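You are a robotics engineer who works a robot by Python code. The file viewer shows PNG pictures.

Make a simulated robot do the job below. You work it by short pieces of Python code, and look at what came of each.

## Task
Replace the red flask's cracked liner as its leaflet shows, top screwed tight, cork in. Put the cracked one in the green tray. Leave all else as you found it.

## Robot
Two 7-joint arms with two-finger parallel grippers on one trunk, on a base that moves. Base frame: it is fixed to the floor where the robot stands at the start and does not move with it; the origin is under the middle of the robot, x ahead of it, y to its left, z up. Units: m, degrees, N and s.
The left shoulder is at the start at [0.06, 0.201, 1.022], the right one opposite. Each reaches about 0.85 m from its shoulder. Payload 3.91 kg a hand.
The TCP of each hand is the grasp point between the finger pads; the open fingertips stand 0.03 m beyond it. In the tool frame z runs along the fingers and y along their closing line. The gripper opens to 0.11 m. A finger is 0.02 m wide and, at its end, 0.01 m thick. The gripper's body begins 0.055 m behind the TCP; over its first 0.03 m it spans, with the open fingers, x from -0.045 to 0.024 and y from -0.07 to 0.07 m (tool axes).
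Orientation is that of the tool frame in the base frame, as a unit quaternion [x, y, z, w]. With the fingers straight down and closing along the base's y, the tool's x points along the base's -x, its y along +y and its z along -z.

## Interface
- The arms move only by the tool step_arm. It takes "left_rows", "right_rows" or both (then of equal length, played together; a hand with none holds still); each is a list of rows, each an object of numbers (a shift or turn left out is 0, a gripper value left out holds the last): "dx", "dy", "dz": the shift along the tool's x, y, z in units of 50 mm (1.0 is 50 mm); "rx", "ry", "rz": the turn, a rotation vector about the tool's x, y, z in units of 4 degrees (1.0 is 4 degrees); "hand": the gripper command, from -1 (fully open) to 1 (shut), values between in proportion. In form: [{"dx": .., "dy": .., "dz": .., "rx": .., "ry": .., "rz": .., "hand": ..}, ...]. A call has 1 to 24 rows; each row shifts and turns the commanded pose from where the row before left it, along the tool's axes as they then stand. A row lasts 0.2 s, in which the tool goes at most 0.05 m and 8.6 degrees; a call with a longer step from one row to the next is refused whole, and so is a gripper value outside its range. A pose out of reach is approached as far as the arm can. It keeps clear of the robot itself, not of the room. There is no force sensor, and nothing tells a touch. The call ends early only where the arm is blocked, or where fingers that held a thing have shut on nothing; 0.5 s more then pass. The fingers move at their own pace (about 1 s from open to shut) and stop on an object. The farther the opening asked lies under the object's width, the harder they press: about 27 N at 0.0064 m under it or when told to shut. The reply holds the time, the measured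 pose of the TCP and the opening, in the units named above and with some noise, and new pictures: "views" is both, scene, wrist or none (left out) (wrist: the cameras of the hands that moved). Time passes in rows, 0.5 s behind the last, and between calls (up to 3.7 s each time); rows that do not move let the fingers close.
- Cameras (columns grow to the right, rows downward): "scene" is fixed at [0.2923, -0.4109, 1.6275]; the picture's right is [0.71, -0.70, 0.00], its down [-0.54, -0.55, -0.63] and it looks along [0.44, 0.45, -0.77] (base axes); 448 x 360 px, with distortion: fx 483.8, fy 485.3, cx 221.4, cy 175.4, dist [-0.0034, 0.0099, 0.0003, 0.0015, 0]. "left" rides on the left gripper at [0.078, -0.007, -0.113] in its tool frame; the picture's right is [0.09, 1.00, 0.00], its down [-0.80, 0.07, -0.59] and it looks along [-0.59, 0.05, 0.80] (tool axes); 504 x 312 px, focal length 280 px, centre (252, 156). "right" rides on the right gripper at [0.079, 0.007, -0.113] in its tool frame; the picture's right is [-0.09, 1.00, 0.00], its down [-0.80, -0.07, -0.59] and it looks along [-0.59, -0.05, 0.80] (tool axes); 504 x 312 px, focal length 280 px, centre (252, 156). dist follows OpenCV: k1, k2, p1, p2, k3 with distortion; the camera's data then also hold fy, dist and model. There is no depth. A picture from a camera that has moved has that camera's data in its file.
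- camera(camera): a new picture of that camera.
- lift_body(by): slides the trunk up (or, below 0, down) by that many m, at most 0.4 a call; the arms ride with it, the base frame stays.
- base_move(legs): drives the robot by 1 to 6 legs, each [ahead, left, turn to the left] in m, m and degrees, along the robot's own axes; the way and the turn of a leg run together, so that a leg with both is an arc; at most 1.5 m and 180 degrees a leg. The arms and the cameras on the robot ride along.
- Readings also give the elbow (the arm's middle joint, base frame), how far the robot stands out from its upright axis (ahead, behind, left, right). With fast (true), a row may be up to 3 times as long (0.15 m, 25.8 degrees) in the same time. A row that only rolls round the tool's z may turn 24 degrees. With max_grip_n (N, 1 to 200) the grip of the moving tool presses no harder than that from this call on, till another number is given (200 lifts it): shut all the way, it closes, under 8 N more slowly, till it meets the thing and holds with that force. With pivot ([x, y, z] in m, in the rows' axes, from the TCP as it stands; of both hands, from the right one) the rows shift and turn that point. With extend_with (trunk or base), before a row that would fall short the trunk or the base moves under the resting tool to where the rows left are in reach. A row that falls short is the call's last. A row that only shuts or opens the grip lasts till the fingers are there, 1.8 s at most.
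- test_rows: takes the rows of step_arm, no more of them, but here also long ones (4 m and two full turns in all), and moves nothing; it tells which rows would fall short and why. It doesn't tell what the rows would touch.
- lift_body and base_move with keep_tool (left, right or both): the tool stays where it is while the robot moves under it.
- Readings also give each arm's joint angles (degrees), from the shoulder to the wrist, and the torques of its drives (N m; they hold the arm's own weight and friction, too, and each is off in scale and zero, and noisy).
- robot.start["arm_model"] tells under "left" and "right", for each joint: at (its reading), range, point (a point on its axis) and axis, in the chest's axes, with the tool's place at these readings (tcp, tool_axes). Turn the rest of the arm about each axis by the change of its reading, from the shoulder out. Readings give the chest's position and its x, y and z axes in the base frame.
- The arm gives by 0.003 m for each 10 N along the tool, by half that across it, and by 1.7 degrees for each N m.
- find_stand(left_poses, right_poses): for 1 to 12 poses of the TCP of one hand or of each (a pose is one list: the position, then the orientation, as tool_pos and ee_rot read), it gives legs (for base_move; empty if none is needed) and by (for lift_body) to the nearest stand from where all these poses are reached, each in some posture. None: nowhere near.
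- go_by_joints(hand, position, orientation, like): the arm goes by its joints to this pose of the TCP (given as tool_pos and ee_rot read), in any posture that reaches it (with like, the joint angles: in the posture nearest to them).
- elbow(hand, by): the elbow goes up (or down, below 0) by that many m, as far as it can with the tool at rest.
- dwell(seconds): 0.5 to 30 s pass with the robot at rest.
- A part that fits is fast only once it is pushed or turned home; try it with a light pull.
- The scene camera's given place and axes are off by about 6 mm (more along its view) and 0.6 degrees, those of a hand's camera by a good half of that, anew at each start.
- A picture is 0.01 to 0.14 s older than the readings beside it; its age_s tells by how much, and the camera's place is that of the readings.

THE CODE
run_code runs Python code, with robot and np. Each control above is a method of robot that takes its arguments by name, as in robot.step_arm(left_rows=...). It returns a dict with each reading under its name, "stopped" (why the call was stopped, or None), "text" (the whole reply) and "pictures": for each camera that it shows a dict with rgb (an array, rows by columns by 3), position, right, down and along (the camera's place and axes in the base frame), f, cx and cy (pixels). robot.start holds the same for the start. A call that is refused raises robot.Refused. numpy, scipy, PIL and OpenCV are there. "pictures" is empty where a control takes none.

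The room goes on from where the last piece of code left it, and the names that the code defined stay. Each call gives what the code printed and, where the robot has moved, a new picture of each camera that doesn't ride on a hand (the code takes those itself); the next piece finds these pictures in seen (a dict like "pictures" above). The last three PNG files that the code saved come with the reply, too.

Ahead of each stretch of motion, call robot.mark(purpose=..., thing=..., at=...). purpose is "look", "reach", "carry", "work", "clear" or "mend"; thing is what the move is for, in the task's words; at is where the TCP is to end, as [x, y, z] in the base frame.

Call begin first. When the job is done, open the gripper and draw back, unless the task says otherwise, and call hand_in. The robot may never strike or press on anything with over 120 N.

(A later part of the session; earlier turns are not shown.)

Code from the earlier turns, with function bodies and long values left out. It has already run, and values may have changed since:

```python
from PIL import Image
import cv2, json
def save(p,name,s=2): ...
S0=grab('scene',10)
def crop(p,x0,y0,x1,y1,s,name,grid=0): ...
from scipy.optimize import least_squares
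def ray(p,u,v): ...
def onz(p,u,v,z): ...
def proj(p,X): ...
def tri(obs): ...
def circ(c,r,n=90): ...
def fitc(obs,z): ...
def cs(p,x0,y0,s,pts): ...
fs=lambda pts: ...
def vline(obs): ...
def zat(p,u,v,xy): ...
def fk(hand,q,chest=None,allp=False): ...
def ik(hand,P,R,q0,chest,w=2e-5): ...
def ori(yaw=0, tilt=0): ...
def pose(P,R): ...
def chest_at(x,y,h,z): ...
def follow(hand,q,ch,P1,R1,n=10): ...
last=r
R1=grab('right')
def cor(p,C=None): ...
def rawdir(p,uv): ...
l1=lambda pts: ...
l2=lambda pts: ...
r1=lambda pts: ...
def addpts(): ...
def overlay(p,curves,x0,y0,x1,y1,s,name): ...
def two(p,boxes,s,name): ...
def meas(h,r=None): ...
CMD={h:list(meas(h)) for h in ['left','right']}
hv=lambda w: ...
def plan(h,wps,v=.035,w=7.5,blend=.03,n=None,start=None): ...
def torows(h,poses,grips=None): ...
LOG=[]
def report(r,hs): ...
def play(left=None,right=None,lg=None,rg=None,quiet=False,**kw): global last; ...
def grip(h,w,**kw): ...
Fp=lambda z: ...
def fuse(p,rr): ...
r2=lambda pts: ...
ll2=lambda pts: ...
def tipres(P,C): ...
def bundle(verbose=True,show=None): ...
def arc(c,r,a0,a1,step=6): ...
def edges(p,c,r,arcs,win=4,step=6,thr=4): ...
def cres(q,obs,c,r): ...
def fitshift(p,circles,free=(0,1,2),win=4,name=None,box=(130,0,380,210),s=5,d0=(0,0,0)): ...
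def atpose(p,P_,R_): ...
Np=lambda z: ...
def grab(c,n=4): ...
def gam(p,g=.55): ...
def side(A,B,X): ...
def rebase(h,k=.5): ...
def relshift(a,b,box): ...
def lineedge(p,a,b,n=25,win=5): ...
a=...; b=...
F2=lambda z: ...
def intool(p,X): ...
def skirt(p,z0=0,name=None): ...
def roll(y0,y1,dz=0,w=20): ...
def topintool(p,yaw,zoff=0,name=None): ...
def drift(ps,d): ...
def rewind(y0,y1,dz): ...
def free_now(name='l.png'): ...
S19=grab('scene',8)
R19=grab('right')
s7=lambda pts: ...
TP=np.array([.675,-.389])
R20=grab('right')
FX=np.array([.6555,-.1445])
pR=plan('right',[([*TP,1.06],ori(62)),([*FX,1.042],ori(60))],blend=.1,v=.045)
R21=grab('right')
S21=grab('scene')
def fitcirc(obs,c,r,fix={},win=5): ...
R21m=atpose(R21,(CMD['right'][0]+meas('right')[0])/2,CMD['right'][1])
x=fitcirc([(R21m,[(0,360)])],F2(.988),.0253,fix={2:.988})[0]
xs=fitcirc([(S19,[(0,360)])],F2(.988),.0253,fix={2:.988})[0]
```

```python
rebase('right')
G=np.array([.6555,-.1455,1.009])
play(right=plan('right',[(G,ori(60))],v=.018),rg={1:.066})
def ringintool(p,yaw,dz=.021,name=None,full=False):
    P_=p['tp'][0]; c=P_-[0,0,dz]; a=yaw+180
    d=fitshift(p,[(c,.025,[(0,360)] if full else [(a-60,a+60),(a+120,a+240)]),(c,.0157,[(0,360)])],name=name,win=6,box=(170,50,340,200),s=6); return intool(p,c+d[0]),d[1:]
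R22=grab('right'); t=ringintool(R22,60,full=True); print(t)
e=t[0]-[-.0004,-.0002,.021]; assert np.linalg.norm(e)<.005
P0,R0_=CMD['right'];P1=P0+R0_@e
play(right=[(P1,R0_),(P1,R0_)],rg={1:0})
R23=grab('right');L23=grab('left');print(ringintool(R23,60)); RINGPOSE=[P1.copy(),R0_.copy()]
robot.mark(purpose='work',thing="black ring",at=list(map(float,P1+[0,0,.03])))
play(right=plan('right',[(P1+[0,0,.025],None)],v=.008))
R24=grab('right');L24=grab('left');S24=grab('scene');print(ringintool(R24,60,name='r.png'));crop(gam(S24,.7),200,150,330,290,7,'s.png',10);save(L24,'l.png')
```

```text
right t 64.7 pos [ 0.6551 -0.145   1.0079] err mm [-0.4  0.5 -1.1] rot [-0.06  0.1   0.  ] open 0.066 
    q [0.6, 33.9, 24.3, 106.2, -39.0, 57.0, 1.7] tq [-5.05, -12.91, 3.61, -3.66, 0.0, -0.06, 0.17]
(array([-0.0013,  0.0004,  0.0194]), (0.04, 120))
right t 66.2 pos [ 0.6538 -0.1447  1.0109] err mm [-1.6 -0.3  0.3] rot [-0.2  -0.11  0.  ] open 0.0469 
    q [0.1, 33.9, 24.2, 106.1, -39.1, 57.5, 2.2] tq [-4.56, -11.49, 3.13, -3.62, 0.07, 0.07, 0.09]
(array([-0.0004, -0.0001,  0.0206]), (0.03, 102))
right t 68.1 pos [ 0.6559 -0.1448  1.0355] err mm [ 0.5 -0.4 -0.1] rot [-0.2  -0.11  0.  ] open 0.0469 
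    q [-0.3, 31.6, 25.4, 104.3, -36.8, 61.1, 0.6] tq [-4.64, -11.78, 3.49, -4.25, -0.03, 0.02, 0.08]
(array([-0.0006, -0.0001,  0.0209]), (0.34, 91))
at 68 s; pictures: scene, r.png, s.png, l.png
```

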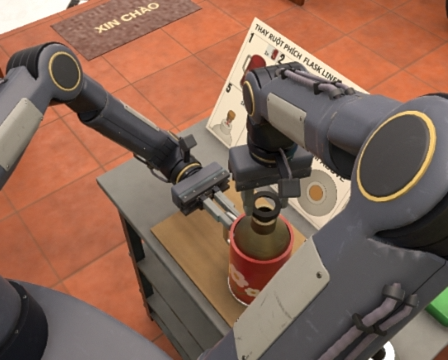

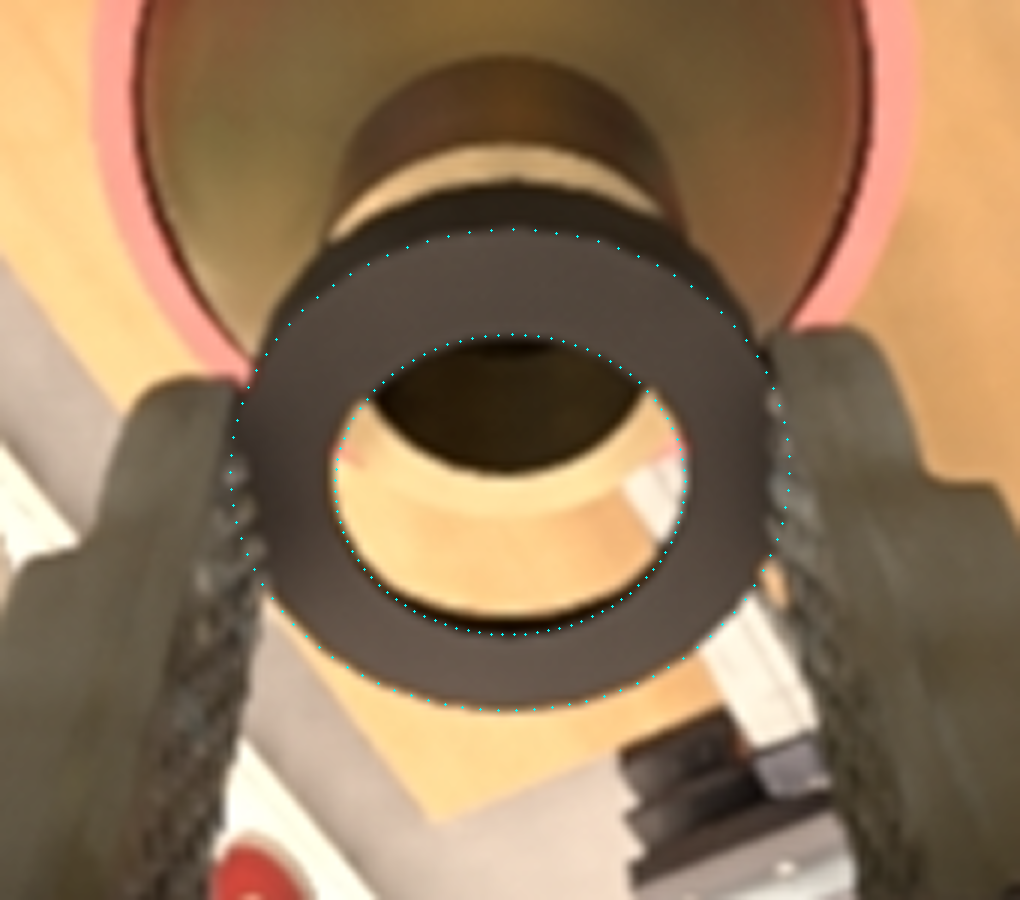

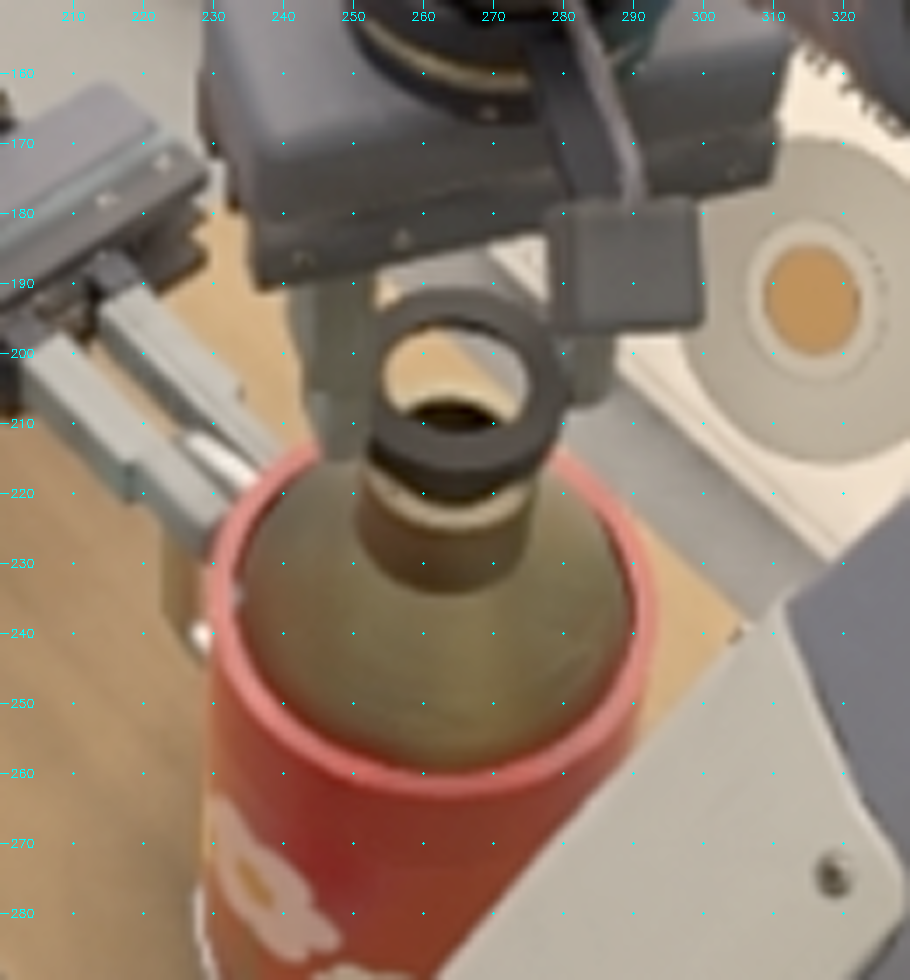

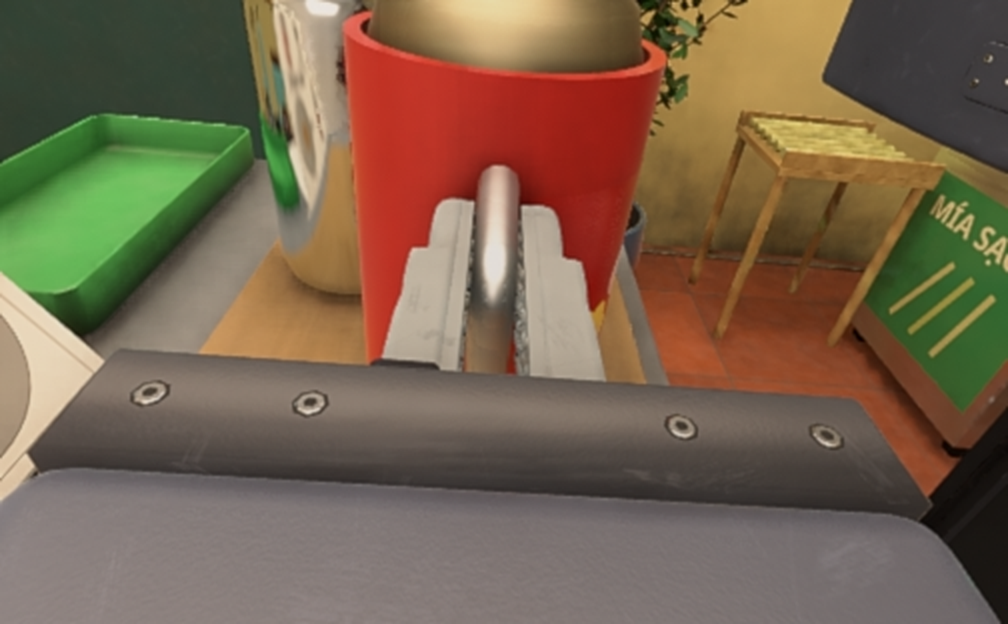

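```python
P_,R_=R24['tp']; rc=P_+R_@[-.0006,-.0001,.0209]
print('ring bottom',rc,fitcirc([(R24,[(205,275)])],rc-[0,0,.011],.025,fix={0:rc[0],1:rc[1],3:.025},win=3))
print('old lip',fitshift(R24,[(F2(.985),.0213,[(200,280),(20,100)]),(F2(.985),.0152,[(20,100)])],free=(0,1),win=4))
rebase('right')
RG=np.array([.568,-.378])
robot.mark(purpose='carry',thing="black ring",at=[*map(float,RG),.7705])
pR=plan('right',[([.60,-.29,1.04],ori(38)),([*RG,.93],ori(22)),([*RG,.785],ori(20))],blend=.06,v=.045)
pR=pR[:-1]+[(np.array([*RG,z]),ori(20)) for z in (.784,.775,.7705)]
print(len(pR),robot.test_rows(right_rows=torows('right',pR))['text'])
play(right=pR)
R25=grab('right');print(ringintool(R25,20));save(R25,'r.png')
```

```text
ring bottom [ 0.6558 -0.144   1.0147] (array([ 0.6558, -0.144 ,  1.0039,  0.025 ]), 0.02, 12)
old lip (array([0.0005, 0.0005, 0.    ]), 0.26, 41)
14 every row is in reach
right t 71.5 pos [ 0.5679 -0.3772  0.7729] err mm [-0.1  0.8  2.4] rot [-0.11 -0.02  0.04] open 0.0466 
    q [-3.6, 63.3, -41.9, 127.5, -60.8, -19.9, 39.0] tq [-3.4, -9.08, -0.46, 1.01, -0.05, 0.05, 0.1]
(array([-0.0004, -0.0001,  0.0205]), (0.06, 99))
at 72 s; pictures: scene, r.png
```

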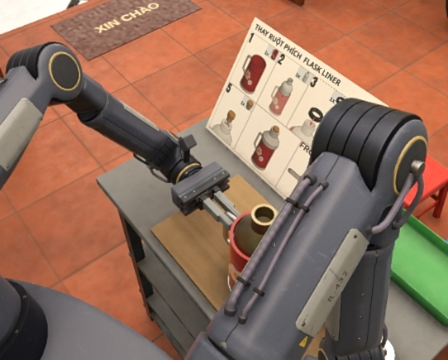

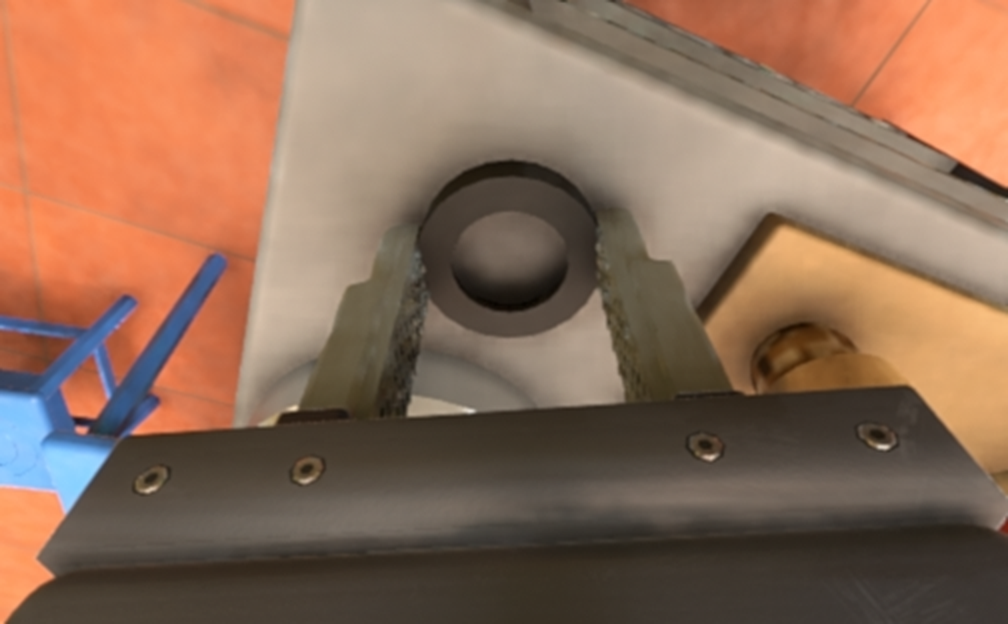

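```python
robot.mark(purpose='clear',thing="black ring",at=[*map(float,RG),.85])
P1=CMD['right'][0]+[0,0,.001]
play(right=[(P1,ori(20))]*2,rg={1:.066})
print(ringintool(grab('right'),20,full=True)); RINGSET=[meas('right')[0],ori(20)]
rebase('right')
robot.mark(purpose='reach',thing="cracked liner",at=[*map(float,FX),.992])
pR=plan('right',[([*RG,.92],ori(20)),([.60,-.28,1.06],ori(20)),([*FX,1.035],ori(20))],blend=.06,v=.045)
play(right=pR)
R26=grab('right');S26=grab('scene')
def lipintool(p,yaw,dz,name=None,full=True,win=6):
    P_=p['tp'][0]; c=P_-[0,0,dz]; a=yaw+180
    d=fitshift(p,[(c,RLO,[(0,360)] if full else [(a-55,a+55),(a+125,a+235)]),(c,RLI,[(0,360)])],name=name,win=win,box=(170,40,340,200),s=6); return intool(p,c+d[0]),d[1:]
R26m=atpose(R26,(CMD['right'][0]+meas('right')[0])/2,CMD['right'][1])
print(fitcirc([(R26m,[(0,360)]),(S26,[(60,240)])],F2(.985),.0213))
a=fitcirc([(R26m,[(0,360)])],F2(.985),.0213,fix={2:.985});b=fitcirc([(R26m,[(0,360)])],F2(.985),.015,fix={2:.985});print(a,b)
RLO,RLI=a[0][3],b[0][3]
print('neck base',fitcirc([(R26m,[(160,240)])],a[0][:3]-[0,0,.028],RLO,fix={0:a[0][0],1:a[0][1],3:RLO}))
print('rim in',fitcirc([(R26m,[(80,320)])],F2(.923),.049,fix={3:.049}))
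print(lipintool(R26,20,.05,name='r.png'))
```

```text
right t 72.5 pos [ 0.5682 -0.3779  0.7705] err mm [ 0.2  0.1 -1. ] rot [-0.04  0.23  0.04] open 0.0627 
    q [-3.1, 63.4, -41.7, 127.3, -61.1, -19.9, 39.0] tq [-4.53, -11.86, -1.61, 0.91, -0.02, 0.11, 0.13]
STOPPED stopped in row 2 (right hand): the arm was blocked; the commanded pose is now the measured one
time_s: 72.5
left_tool_pos: [0.6633, -0.0485, 0.8829]
left_ee_rot: [-0.474, 0.525, -0.473, -0.525]
left_opening: 0.0117
left_joint angles: [10.5, 82.5, 6.2, 70.1, 50.5, 82.5, 33.7]
left_joint torques: [-5.24, -15.76, 3.7, -1.72, 0.36, 0.84, -0.15]
left_elbow: [0.5178, 0.2121, 1.1429]
right_tool_pos: [0.5682, -0.3779, 0.7705]
right_ee_rot: [-0.174, 0.985, 0.0, -0.002]
right_opening: 0.0627
right_joint angles: [-3.1, 63.4, -41.7, 127.3, -61.1, -19.9, 39.0]
right_joint torques: [-4.53, -11.86, -1.61, 0.91, -0.02, 0.11, 0.13]
right_elbow: [0.6223, -0.2891, 1.2698]
right joints allow a turn about the tool's z of: [330.0, -250.0]
trunk travel left (down, up): [-0.565, 0.025]
robot x, y, heading: [0.2107, -0.1515, 14.9]
stands out: [0.6, 0.287, 0.346, 0.369]
chest position: [0.2136, -0.1521, 1.1217]
chest axes: [[0.9661, 0.2583, -0.0023], [-0.2583, 0.9661, 0.0002], [0.0023, 0.0004, 1.0]]
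stopped in row 2 (right hand): the arm was blocked; the commanded pose is now the measured one
Traceback (most recent call last):
  File "code41", line 4, in <module>
    play(right=[(P1,ori(20))]*2,rg={1:.066})
    ~~~~^^^^^^^^^^^^^^^^^^^^^^^^^^^^^^^^^^^^
  File "code11", line 56, in play
    raise RuntimeError('stopped')
RuntimeError: stopped
at 73 s; pictures: scene
```

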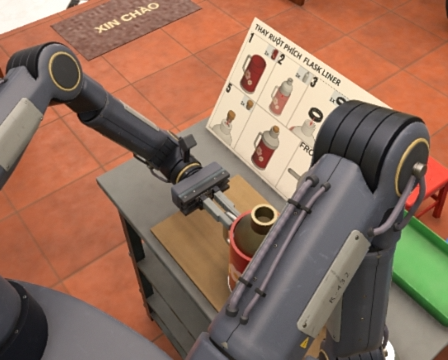

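```python
R26=grab('right');print(ringintool(R26,20,full=True));save(R26,'r.png',3)
```

```text
(array([-0.0007,  0.001 ,  0.0184]), (0.02, 117))
at 73 s; pictures: r.png
```

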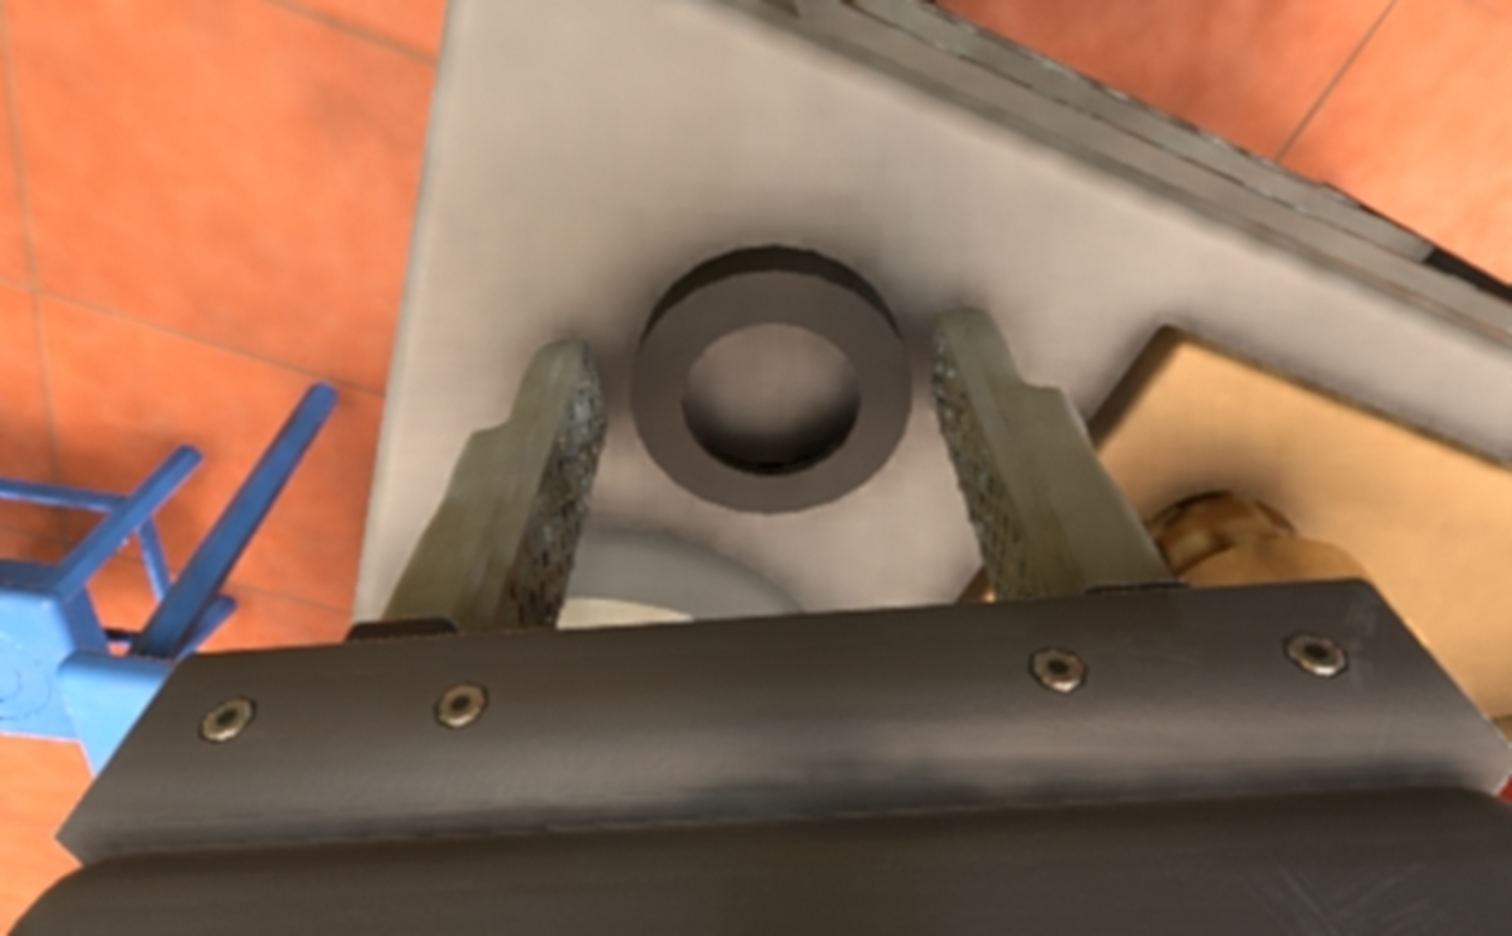

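```python
RINGSET=meas('right')[0]+ori(20)@[-.0007,.001,.0184]; print(RINGSET)
robot.mark(purpose='reach',thing="cracked liner",at=[*map(float,FX),.992])
pR=plan('right',[([*RG,.92],ori(20)),([.60,-.28,1.06],ori(20)),([*FX,1.035],ori(20))],blend=.06,v=.045)
play(right=pR,rg={3:.068})
R26=grab('right');S26=grab('scene')
def lipintool(p,yaw,dz,name=None,full=True,win=6):
    P_=p['tp'][0]; c=P_-[0,0,dz]; a=yaw+180
    d=fitshift(p,[(c,RLO,[(0,360)] if full else [(a-55,a+55),(a+125,a+235)]),(c,RLI,[(0,360)])],name=name,win=win,box=(170,40,340,200),s=6); return intool(p,c+d[0]),d[1:]
R26m=atpose(R26,(CMD['right'][0]+meas('right')[0])/2,CMD['right'][1])
print(fitcirc([(R26m,[(0,360)]),(S26,[(60,240)])],F2(.985),.0213))
a=fitcirc([(R26m,[(0,360)])],F2(.985),.0213,fix={2:.985});b=fitcirc([(R26m,[(0,360)])],F2(.985),.015,fix={2:.985});print(a,b)
RLO,RLI=a[0][3],b[0][3]
print('neck base',fitcirc([(R26m,[(160,240)])],a[0][:3]-[0,0,.028],RLO,fix={0:a[0][0],1:a[0][1],3:RLO}))
print('rim in',fitcirc([(R26m,[(80,320)])],F2(.923),.049,fix={3:.049}))
print(lipintool(R26,20,.05,name='r.png'))
```

```text
[ 0.5685 -0.3767  0.7521]
right t 75.7 pos [ 0.6546 -0.1428  1.0347] err mm [-0.9  1.7 -0.3] rot [-0.23 -0.04  0.04] open 0.0676 
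    q [-4.9, 30.7, 19.4, 104.3, -33.6, 59.4, 38.2] tq [-4.21, -12.25, 3.14, -4.37, -0.05, -0.07, 0.07]
(array([ 0.6552, -0.1455,  0.987 ,  0.0209]), 0.02, 77)
(array([ 0.6561, -0.1453,  0.985 ,  0.0212]), 0.02, 61) (array([ 0.656 , -0.1453,  0.985 ,  0.0157]), 0.0, 61)
neck base (array([ 0.6561, -0.1453,  0.9577,  0.0212]), 0.01, 14)
rim in (array([ 0.656 , -0.1448,  0.9241,  0.049 ]), 0.01, 41)
(array([-0.0004, -0.0019,  0.0499]), (0.07, 122))
at 76 s; pictures: scene, r.png
```

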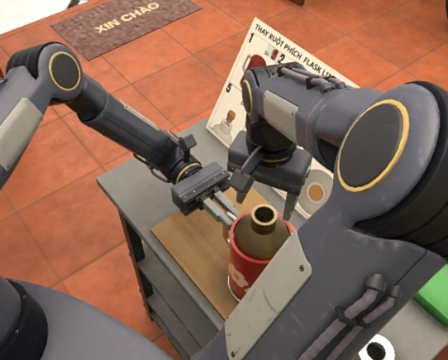

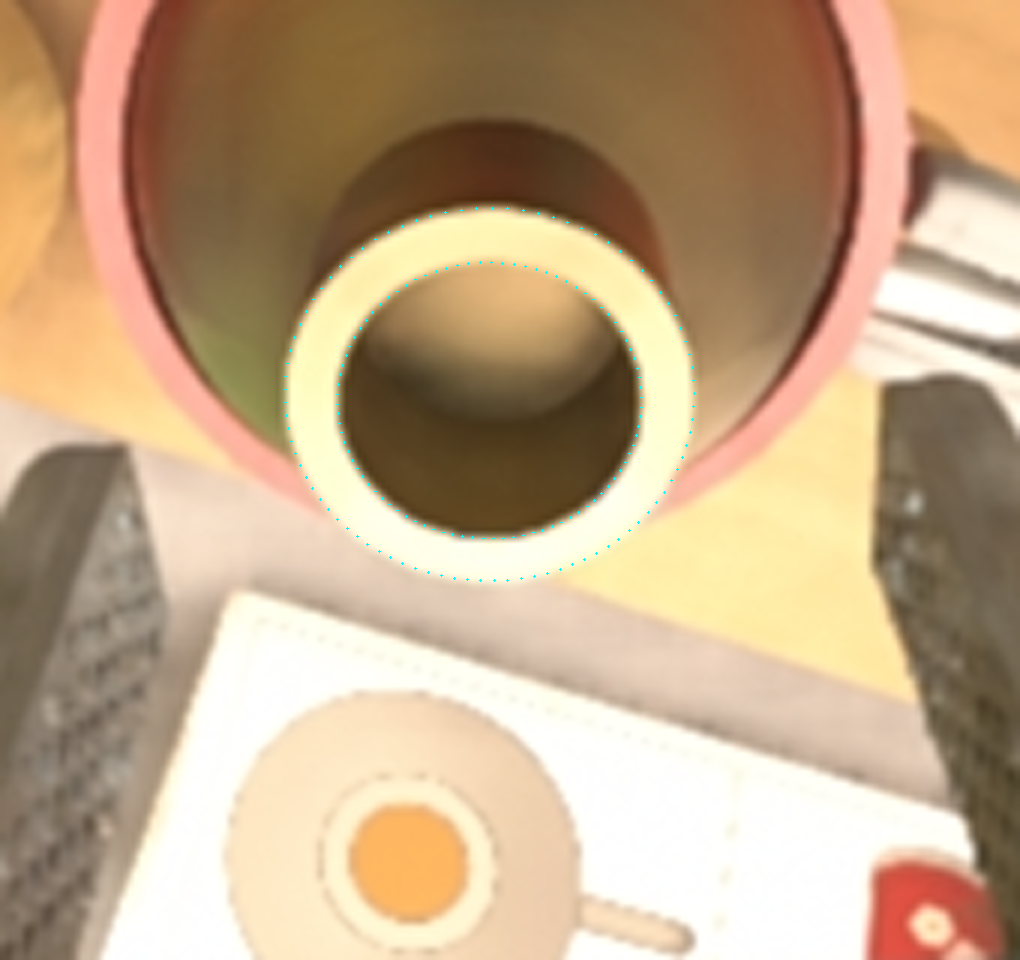

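```python
P0,R0_=CMD['right']; G=P0+R0_@(np.array([-.0004,-.0019,.0499])-[-.0003,-.0002,.0075])
play(right=plan('right',[(G,None)],v=.02),rg={1:.058})
t=lipintool(grab('right'),20,.0075); print(t)
e=t[0]-[-.0004,-.0002,.0075]; assert np.linalg.norm(e)<.005
P0,R0_=CMD['right'];P1=P0+R0_@e
play(right=[(P1,R0_),(P1,R0_)],rg={1:0},max_grip_n=20)
print(lipintool(grab('right'),20,.0075,full=False)); LINERPOSE=[P1.copy(),meas('right')[0]]
robot.mark(purpose='carry',thing="cracked liner",at=[.915,-.34,.978])
play(right=plan('right',[(P1+[0,0,.03],None)],v=.012))
R27=grab('right');L27=grab('left');print(lipintool(R27,20,.0075,full=False));save(L27,'l.png')
crop(R1,165,90,330,195,8,'r.png',10)
crop(S0,335,185,448,335,7,'s.png',10)
```

```text
right t 77.0 pos [ 0.6558 -0.1452  0.9911] err mm [-0.4  0.9 -1.5] rot [-0.23 -0.04  0.04] open 0.0578 
    q [-3.4, 35.0, 18.0, 107.1, -37.9, 53.0, 40.8] tq [-5.18, -12.19, 2.95, -3.79, -0.08, -0.06, 0.15]
(array([-0.0022,  0.0012,  0.0065]), (0.22, 122))
right t 78.7 pos [ 0.6566 -0.1446  0.9921] err mm [-0.8 -0.5 -1.5] rot [-0.02  0.11 -0.08] open 0.0418 
    q [-3.3, 35.1, 18.2, 106.3, -37.4, 53.6, 40.3] tq [-4.24, -12.06, 2.47, -3.52, -0.12, 0.13, 0.09]
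(array([ 0.0003, -0.0002,  0.0082]), (0.2, 99))
right t 80.3 pos [ 0.6566 -0.1456  1.0232] err mm [-0.8 -1.5 -0.4] rot [-0.15  0.21 -0.08] open 0.0415 
    q [-3.7, 31.8, 19.6, 104.7, -34.6, 58.3, 38.3] tq [-5.16, -12.42, 3.37, -4.73, -0.06, -0.06, 0.15]
(array([0.0016, 0.0005, 0.0067]), (1.11, 42))
at 80 s; pictures: scene, l.png, r.png, s.png
```

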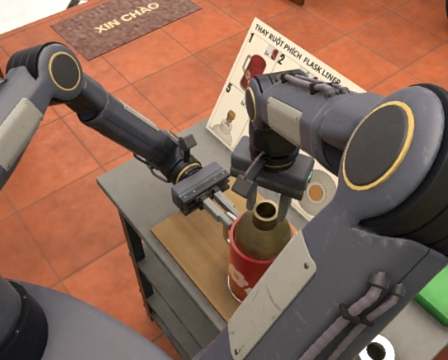

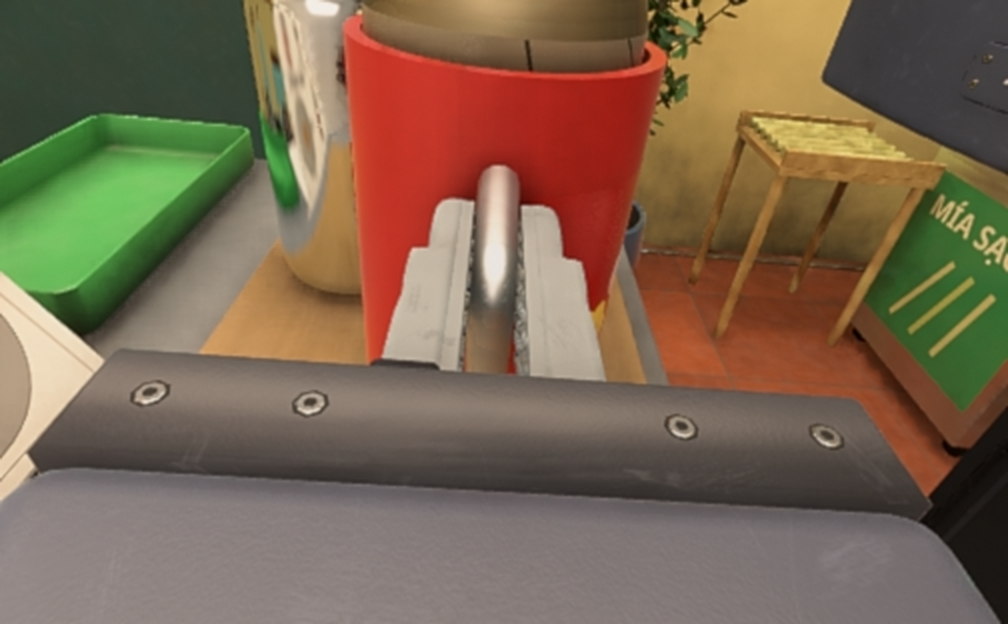

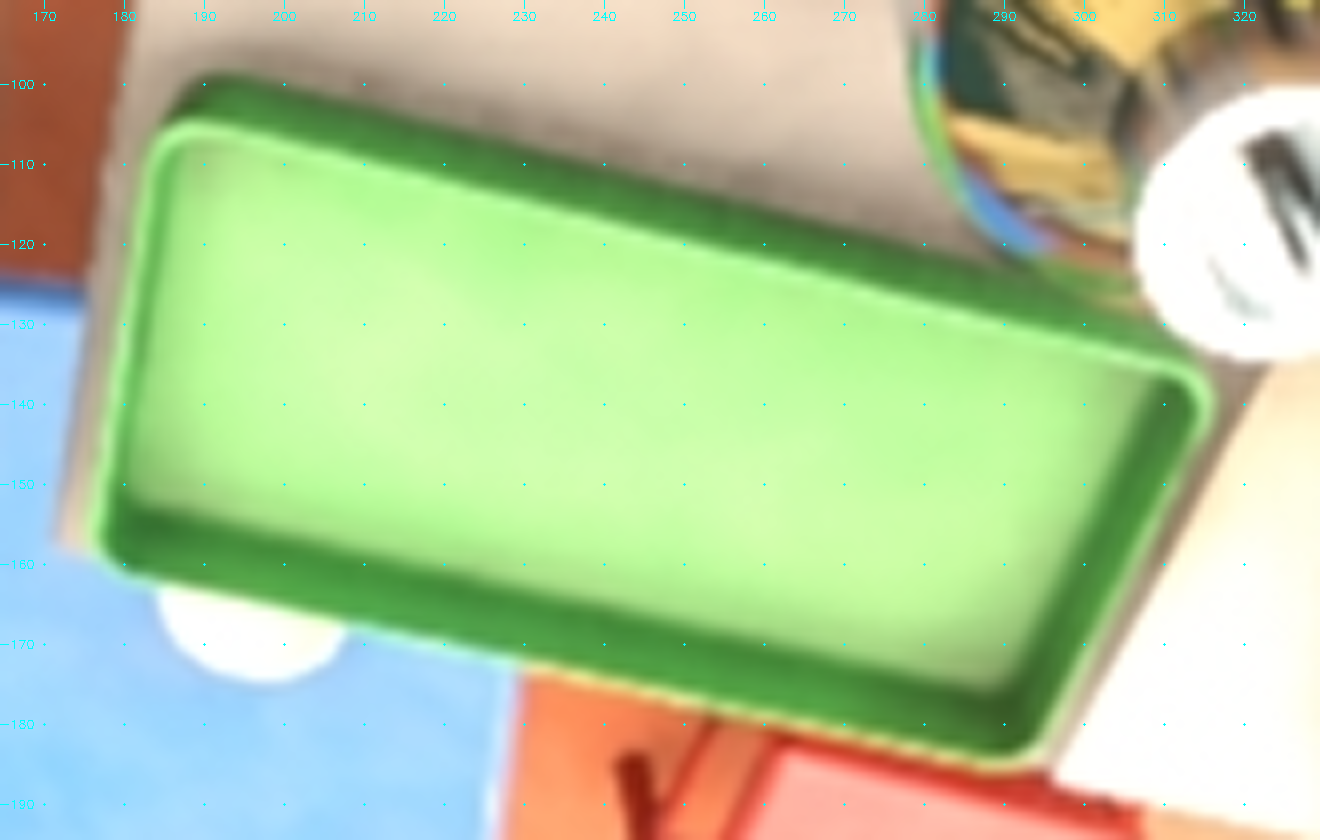

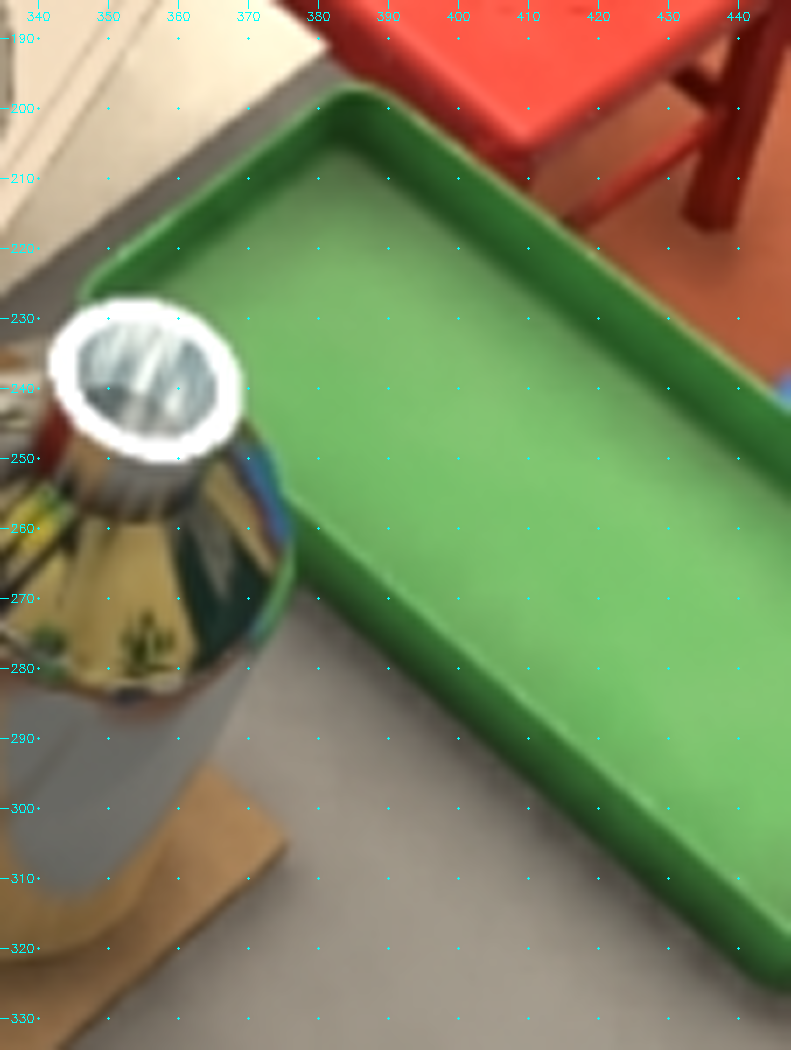

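```python
print(lipintool(R27,20,.0075,full=False,name='r.png',win=10)); save(R27,'r2.png')
c=cor(R1);cS=cor(S0)
for z in [.765,.77,.775]:
    print(z,'near rim',onz(c,200,106.5,z),onz(c,300,132,z),onz(cS,380,258.5,z),onz(cS,440,311.5,z))
    print(z,'far rim',onz(c,210,168,z),onz(c,280,183.5,z),onz(cS,400,205.5,z),onz(cS,440,237,z))
print('floor far',onz(c,190,154.3,.743),onz(c,280,174.5,.743),'near foot',onz(c,200,100,.74),onz(c,280,120.5,.74))
TR=np.array([.921,-.345])
pR=plan('right',[([*P1[:2],1.21],None),([.70,-.19,1.245],ori(16)),([.85,-.32,1.235],ori(4)),([*TR,1.10],ori(0)),([*TR,.99],ori(0))],blend=.04,v=.04)
print(len(pR),robot.test_rows(right_rows=torows('right',pR))['text'])
```

```text
(array([0.0029, 0.0034, 0.0081]), (1.0, 58))
0.765 near rim [ 0.8473 -0.4344  0.765 ] [ 0.87   -0.2325  0.765 ] [ 0.8677 -0.2893  0.765 ] [ 0.8512 -0.4317  0.765 ]
0.765 far rim [ 0.9929 -0.4033  0.765 ] [ 1.0118 -0.2405  0.765 ] [ 1.0119 -0.2458  0.765 ] [ 1.0004 -0.3488  0.765 ]
0.77 near rim [ 0.8448 -0.4338  0.77  ] [ 0.8672 -0.234   0.77  ] [ 0.8643 -0.29    0.77  ] [ 0.848  -0.4316  0.77  ]
0.77 far rim [ 0.9888 -0.403   0.77  ] [ 1.0075 -0.2419  0.77  ] [ 1.0077 -0.2468  0.77  ] [ 0.9963 -0.3492  0.77  ]
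0.775 near rim [ 0.8422 -0.4332  0.775 ] [ 0.8644 -0.2356  0.775 ] [ 0.8609 -0.2908  0.775 ] [ 0.8447 -0.4315  0.775 ]
0.775 far rim [ 0.9847 -0.4028  0.775 ] [ 1.0032 -0.2434  0.775 ] [ 1.0035 -0.2478  0.775 ] [ 0.9921 -0.3496  0.775 ]
floor far [ 0.9794 -0.4513  0.743 ] [ 1.0031 -0.2406  0.743 ] near foot [ 0.8462 -0.438   0.74  ] [ 0.8643 -0.2729  0.74  ]
20 every row is in reach
at 80 s; pictures: scene, r.png, r2.png
```

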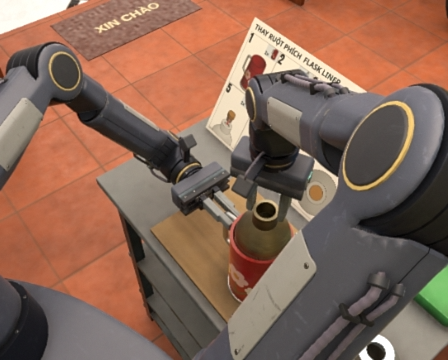

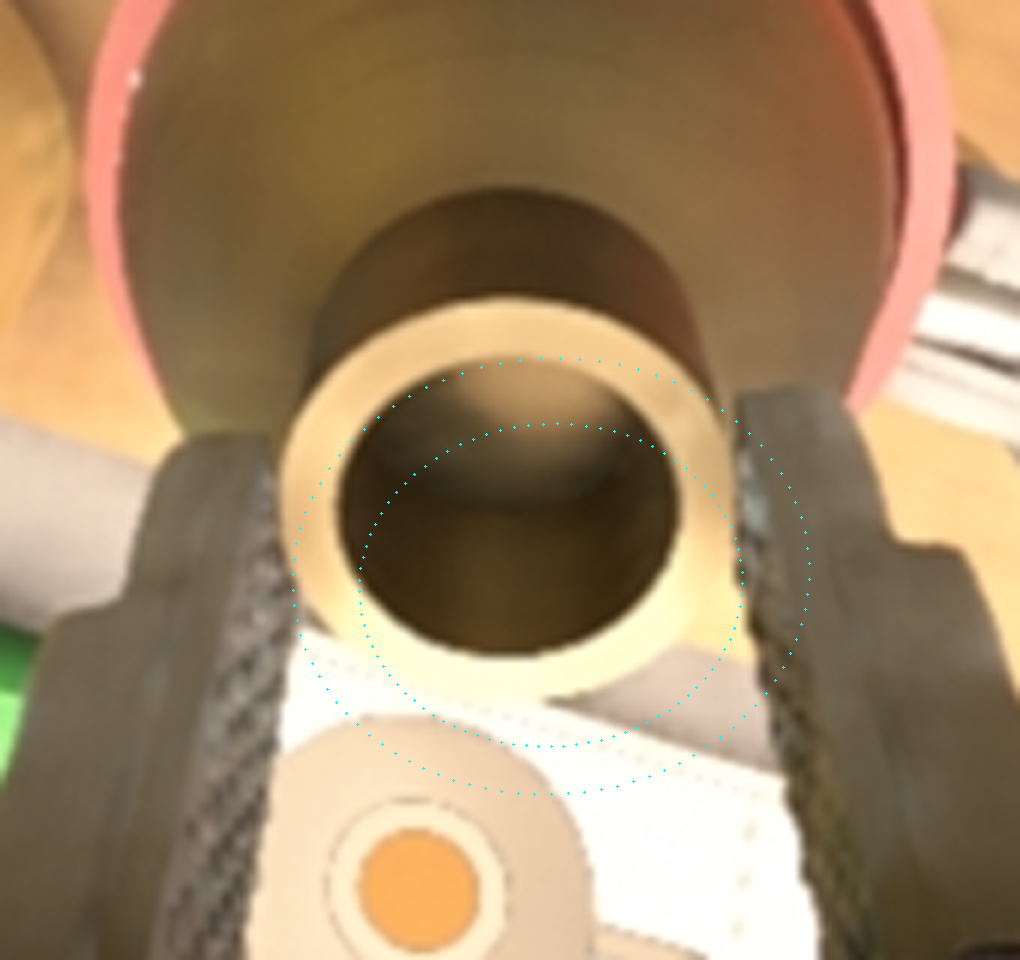

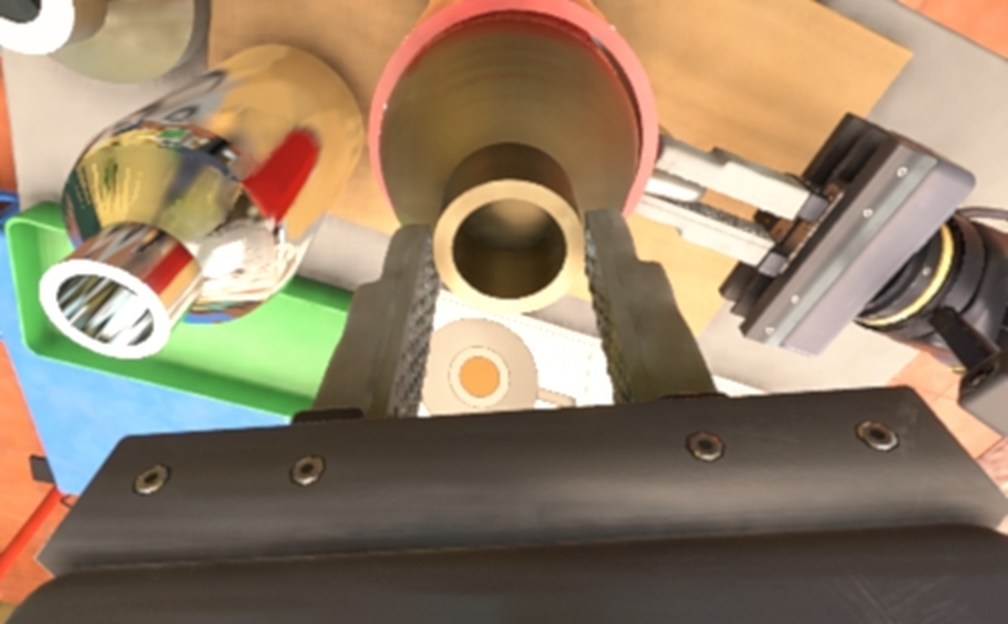

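```python
R28=grab('right');L28=grab('left')
print(lipintool(R27,20,.025,full=False),lipintool(R28,20,.025,full=False,name='r.png'))
for r_,c_ in LOG[-4:]: print(r_['time_s'],r_['left_tool_pos'],r_['left_joint torques'],r_['right_joint torques'],r_['right_opening'])
print(LOG[-2][0]['text']);print(LOG[-1][0]['text'])
print('handle',relshift(L24,L28,(230,75,270,98)),'bg',relshift(L24,L28,(360,50,470,170)))
a=np.vstack([L24['rgb'][0:60,160:350],L28['rgb'][0:60,160:350]]);Image.fromarray(cv2.resize(a,None,fx=7,fy=7,interpolation=cv2.INTER_CUBIC)).save('l.png')
```

```text
(array([ 0.0004, -0.0001,  0.0259]), (0.03, 98)) (array([ 0.0004, -0.0001,  0.0259]), (0.03, 98))
75.7 [0.6633, -0.0485, 0.8829] [-5.39, -15.35, 3.73, -2.01, 0.34, 0.99, -0.01] [-4.21, -12.25, 3.14, -4.37, -0.05, -0.07, 0.07] 0.0676
77.0 [0.6633, -0.0485, 0.8829] [-5.47, -15.51, 3.79, -1.83, 0.41, 0.83, -0.08] [-5.18, -12.19, 2.95, -3.79, -0.08, -0.06, 0.15] 0.0578
78.7 [0.6633, -0.0485, 0.8829] [-5.12, -15.56, 3.91, -1.4, 0.31, 0.79, -0.07] [-4.24, -12.06, 2.47, -3.52, -0.12, 0.13, 0.09] 0.0418
80.3 [0.6633, -0.0485, 0.8829] [-5.36, -15.73, 3.86, -1.97, 0.38, 0.8, -0.06] [-5.16, -12.42, 3.37, -4.73, -0.06, -0.06, 0.15] 0.0415
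time_s: 78.7
left_tool_pos: [0.6633, -0.0485, 0.8829]
left_ee_rot: [-0.475, 0.525, -0.474, -0.524]
left_opening: 0.0117
left_joint angles: [10.5, 82.4, 6.2, 70.2, 50.6, 82.5, 33.8]
left_joint torques: [-5.12, -15.56, 3.91, -1.4, 0.31, 0.79, -0.07]
left_elbow: [0.5178, 0.2121, 1.1429]
right_tool_pos: [0.6566, -0.1446, 0.9921]
right_ee_rot: [-0.173, 0.985, 0.0, -0.001]
right_opening: 0.0418
right_joint angles: [-3.3, 35.1, 18.2, 106.3, -37.4, 53.6, 40.3]
right_joint torques: [-4.24, -12.06, 2.47, -3.52, -0.12, 0.13, 0.09]
right_elbow: [0.5303, -0.3639, 1.3866]
right joints allow a turn about the tool's z of: [210.0, -230.0]
trunk travel left (down, up): [-0.565, 0.025]
robot x, y, heading: [0.2107, -0.1515, 14.9]
stands out: [0.6, 0.287, 0.346, 0.358]
chest position: [0.2134, -0.152, 1.12]
chest axes: [[0.9661, 0.2583, -0.0023], [-0.2583, 0.9661, 0.0], [0.0022, 0.0006, 1.0]]
time_s: 80.3
left_tool_pos: [0.6633, -0.0485, 0.8829]
left_ee_rot: [-0.473, 0.526, -0.472, -0.526]
left_opening: 0.0117
left_joint angles: [10.5, 82.4, 6.2, 70.2, 50.5, 82.5, 33.7]
left_joint torques: [-5.36, -15.73, 3.86, -1.97, 0.38, 0.8, -0.06]
left_elbow: [0.5178, 0.2121, 1.1429]
right_tool_pos: [0.6566, -0.1456, 1.0232]
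right_ee_rot: [-0.173, 0.985, -0.001, -0.002]
right_opening: 0.0415
right_joint angles: [-3.7, 31.8, 19.6, 104.7, -34.6, 58.3, 38.3]
right_joint torques: [-5.16, -12.42, 3.37, -4.73, -0.06, -0.06, 0.15]
right_elbow: [0.5152, -0.3699, 1.393]
right joints allow a turn about the tool's z of: [210.0, -230.0]
trunk travel left (down, up): [-0.565, 0.025]
robot x, y, heading: [0.2107, -0.1515, 14.9]
stands out: [0.6, 0.287, 0.346, 0.362]
chest position: [0.2137, -0.1521, 1.12]
chest axes: [[0.9661, 0.2583, -0.0025], [-0.2583, 0.9661, 0.0001], [0.0024, 0.0006, 1.0]]
handle (array([ 0.05, -0.03], dtype=float32), 1.0) bg (array([-0.06, -0.11], dtype=float32), 0.97)
at 80 s; pictures: r.png, l.png
```

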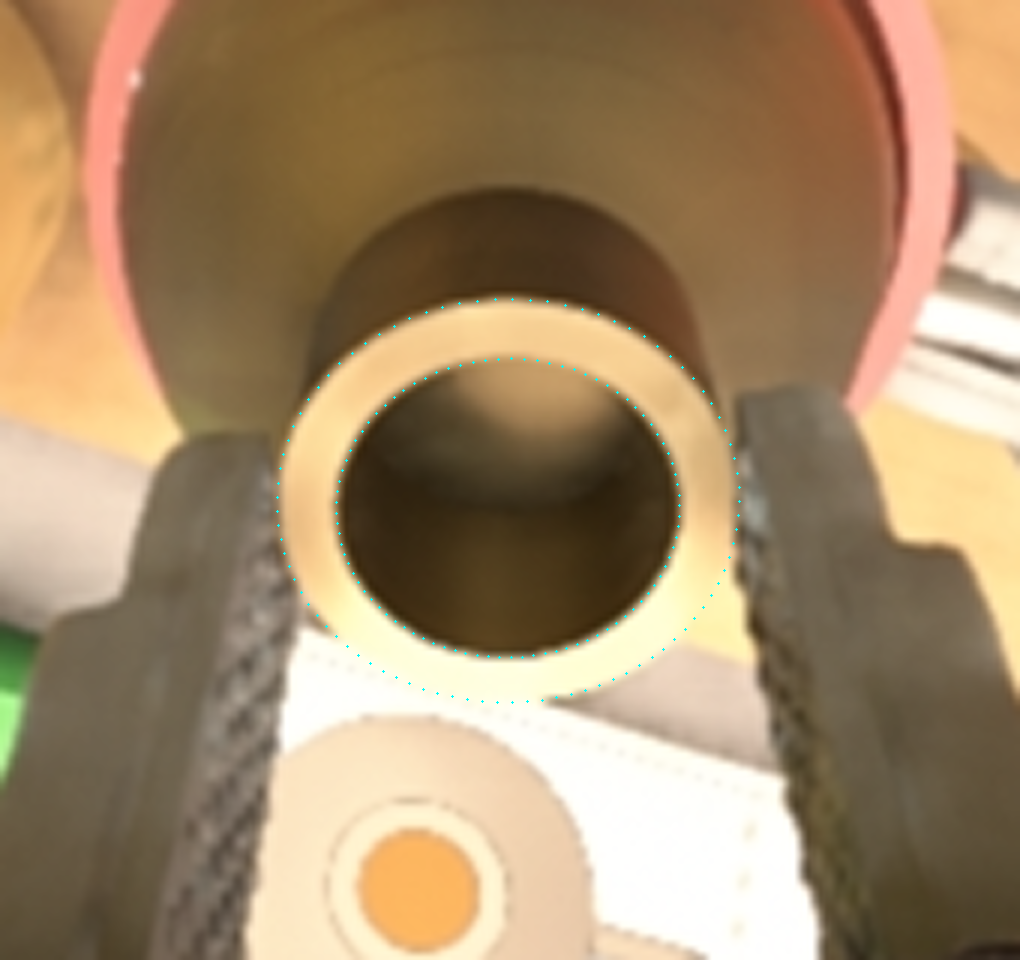

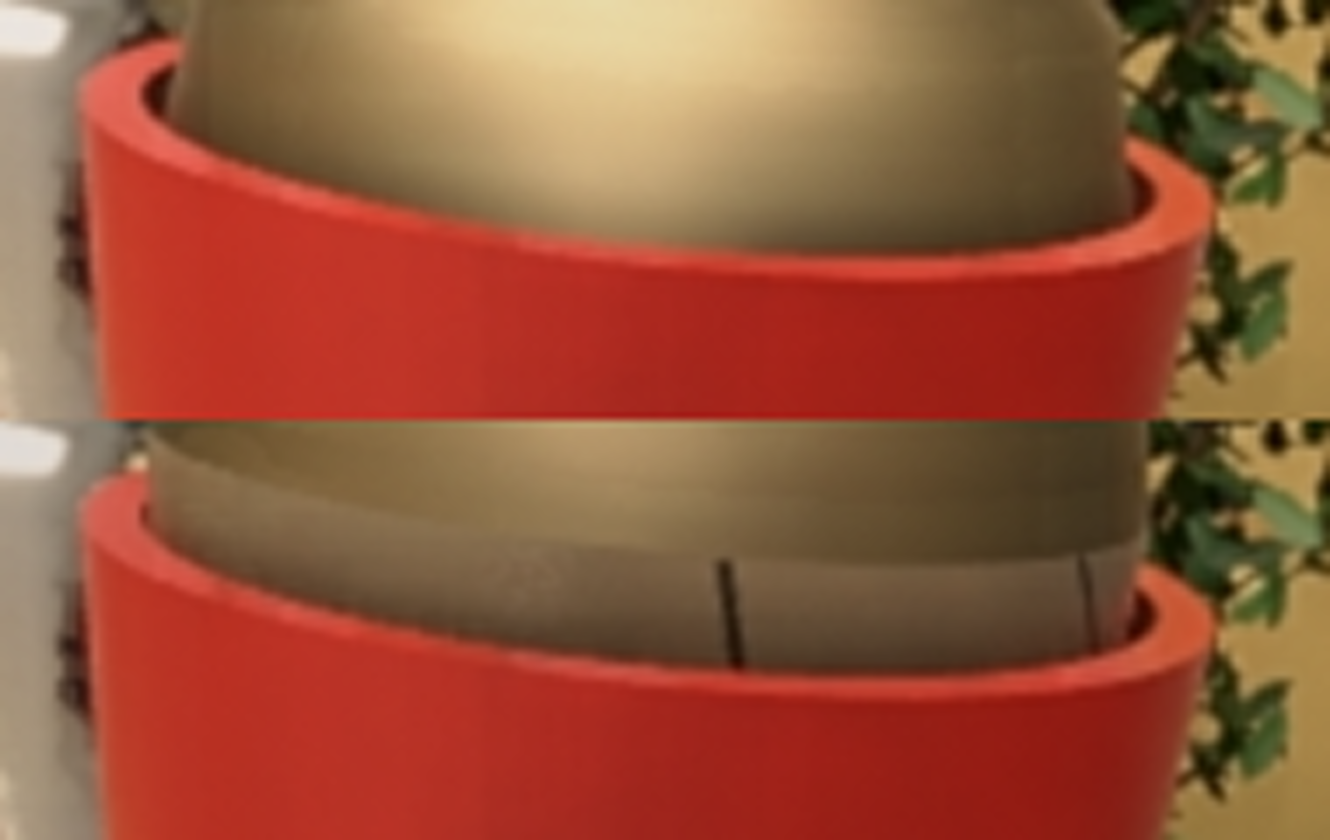

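```python
robot.mark(purpose='mend',thing="cracked liner",at=list(map(float,P1)))
P0=CMD['right'][0].copy()
play(right=plan('right',[(P0-[0,0,.0115],None)],v=.006))
print(lipintool(grab('right'),20,.025,full=False))
grip('right',.054,max_grip_n=200)
t=lipintool(grab('right'),20,.025);print(t)
P0,R0_=CMD['right'];P1=P0+R0_@(t[0]-[-.0003,-.0002,.0075])
pR=plan('right',[(P1,None)],v=.015)
play(right=pR+[pR[-1]],rg={len(pR):0})
R29=grab('right');print(lipintool(R29,20,.0075,full=False))
robot.mark(purpose='carry',thing="cracked liner",at=[.926,-.345,.978])
play(right=plan('right',[(P1+[0,0,.012],None)],v=.005));print(last['left_joint torques'])
R30=grab('right');L30=grab('left');print(lipintool(R30,20,.011,full=False,name='r.png',win=7));save(L30,'l.png')
```

```text
right t 81.6 pos [ 0.6572 -0.144   1.0124] err mm [-0.2  0.1  0.3] rot [-0.15  0.21 -0.08] open 0.0415 
    q [-3.7, 32.8, 18.9, 105.5, -35.5, 56.5, 38.9] tq [-5.03, -13.33, 3.44, -4.59, -0.04, 0.0, 0.12]
(array([ 0.0004, -0.0001,  0.0259]), (0.05, 99))
right t 82.4 pos [ 0.6572 -0.1445  1.0121] err mm [-0.2 -0.4 -0. ] rot [ 0.25 -0.07  0.04] open 0.0536 
    q [-3.5, 32.6, 18.9, 105.9, -35.6, 55.8, 38.8] tq [-4.87, -11.71, 2.83, -4.08, -0.07, -0.05, 0.15]
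(array([-0.0013,  0.0013,  0.0275]), (0.02, 122))
right t 84.4 pos [ 0.6576 -0.1419  0.9934] err mm [-0.2  0.4  1.3] rot [ 0.15 -0.21  0.04] open 0.0415 
    q [-4.0, 35.0, 17.6, 106.4, -37.3, 53.0, 40.4] tq [-4.68, -11.94, 2.82, -3.33, -0.09, 0.07, 0.15]
(array([ 0.0002, -0.0001,  0.0082]), (0.21, 99))
right t 85.9 pos [ 0.657  -0.1426  1.0036] err mm [-0.8 -0.3 -0.5] rot [-0.07 -0.25 -0.08] open 0.0415 
    q [-4.3, 34.0, 18.0, 105.7, -36.4, 54.8, 39.8] tq [-4.54, -13.63, 3.2, -4.26, -0.06, -0.07, 0.06]
[-5.32, -15.41, 3.78, -2.24, 0.41, 0.79, -0.07]
(array([ 0.0002, -0.0001,  0.0081]), (0.15, 99))
at 86 s; pictures: scene, r.png, l.png
```

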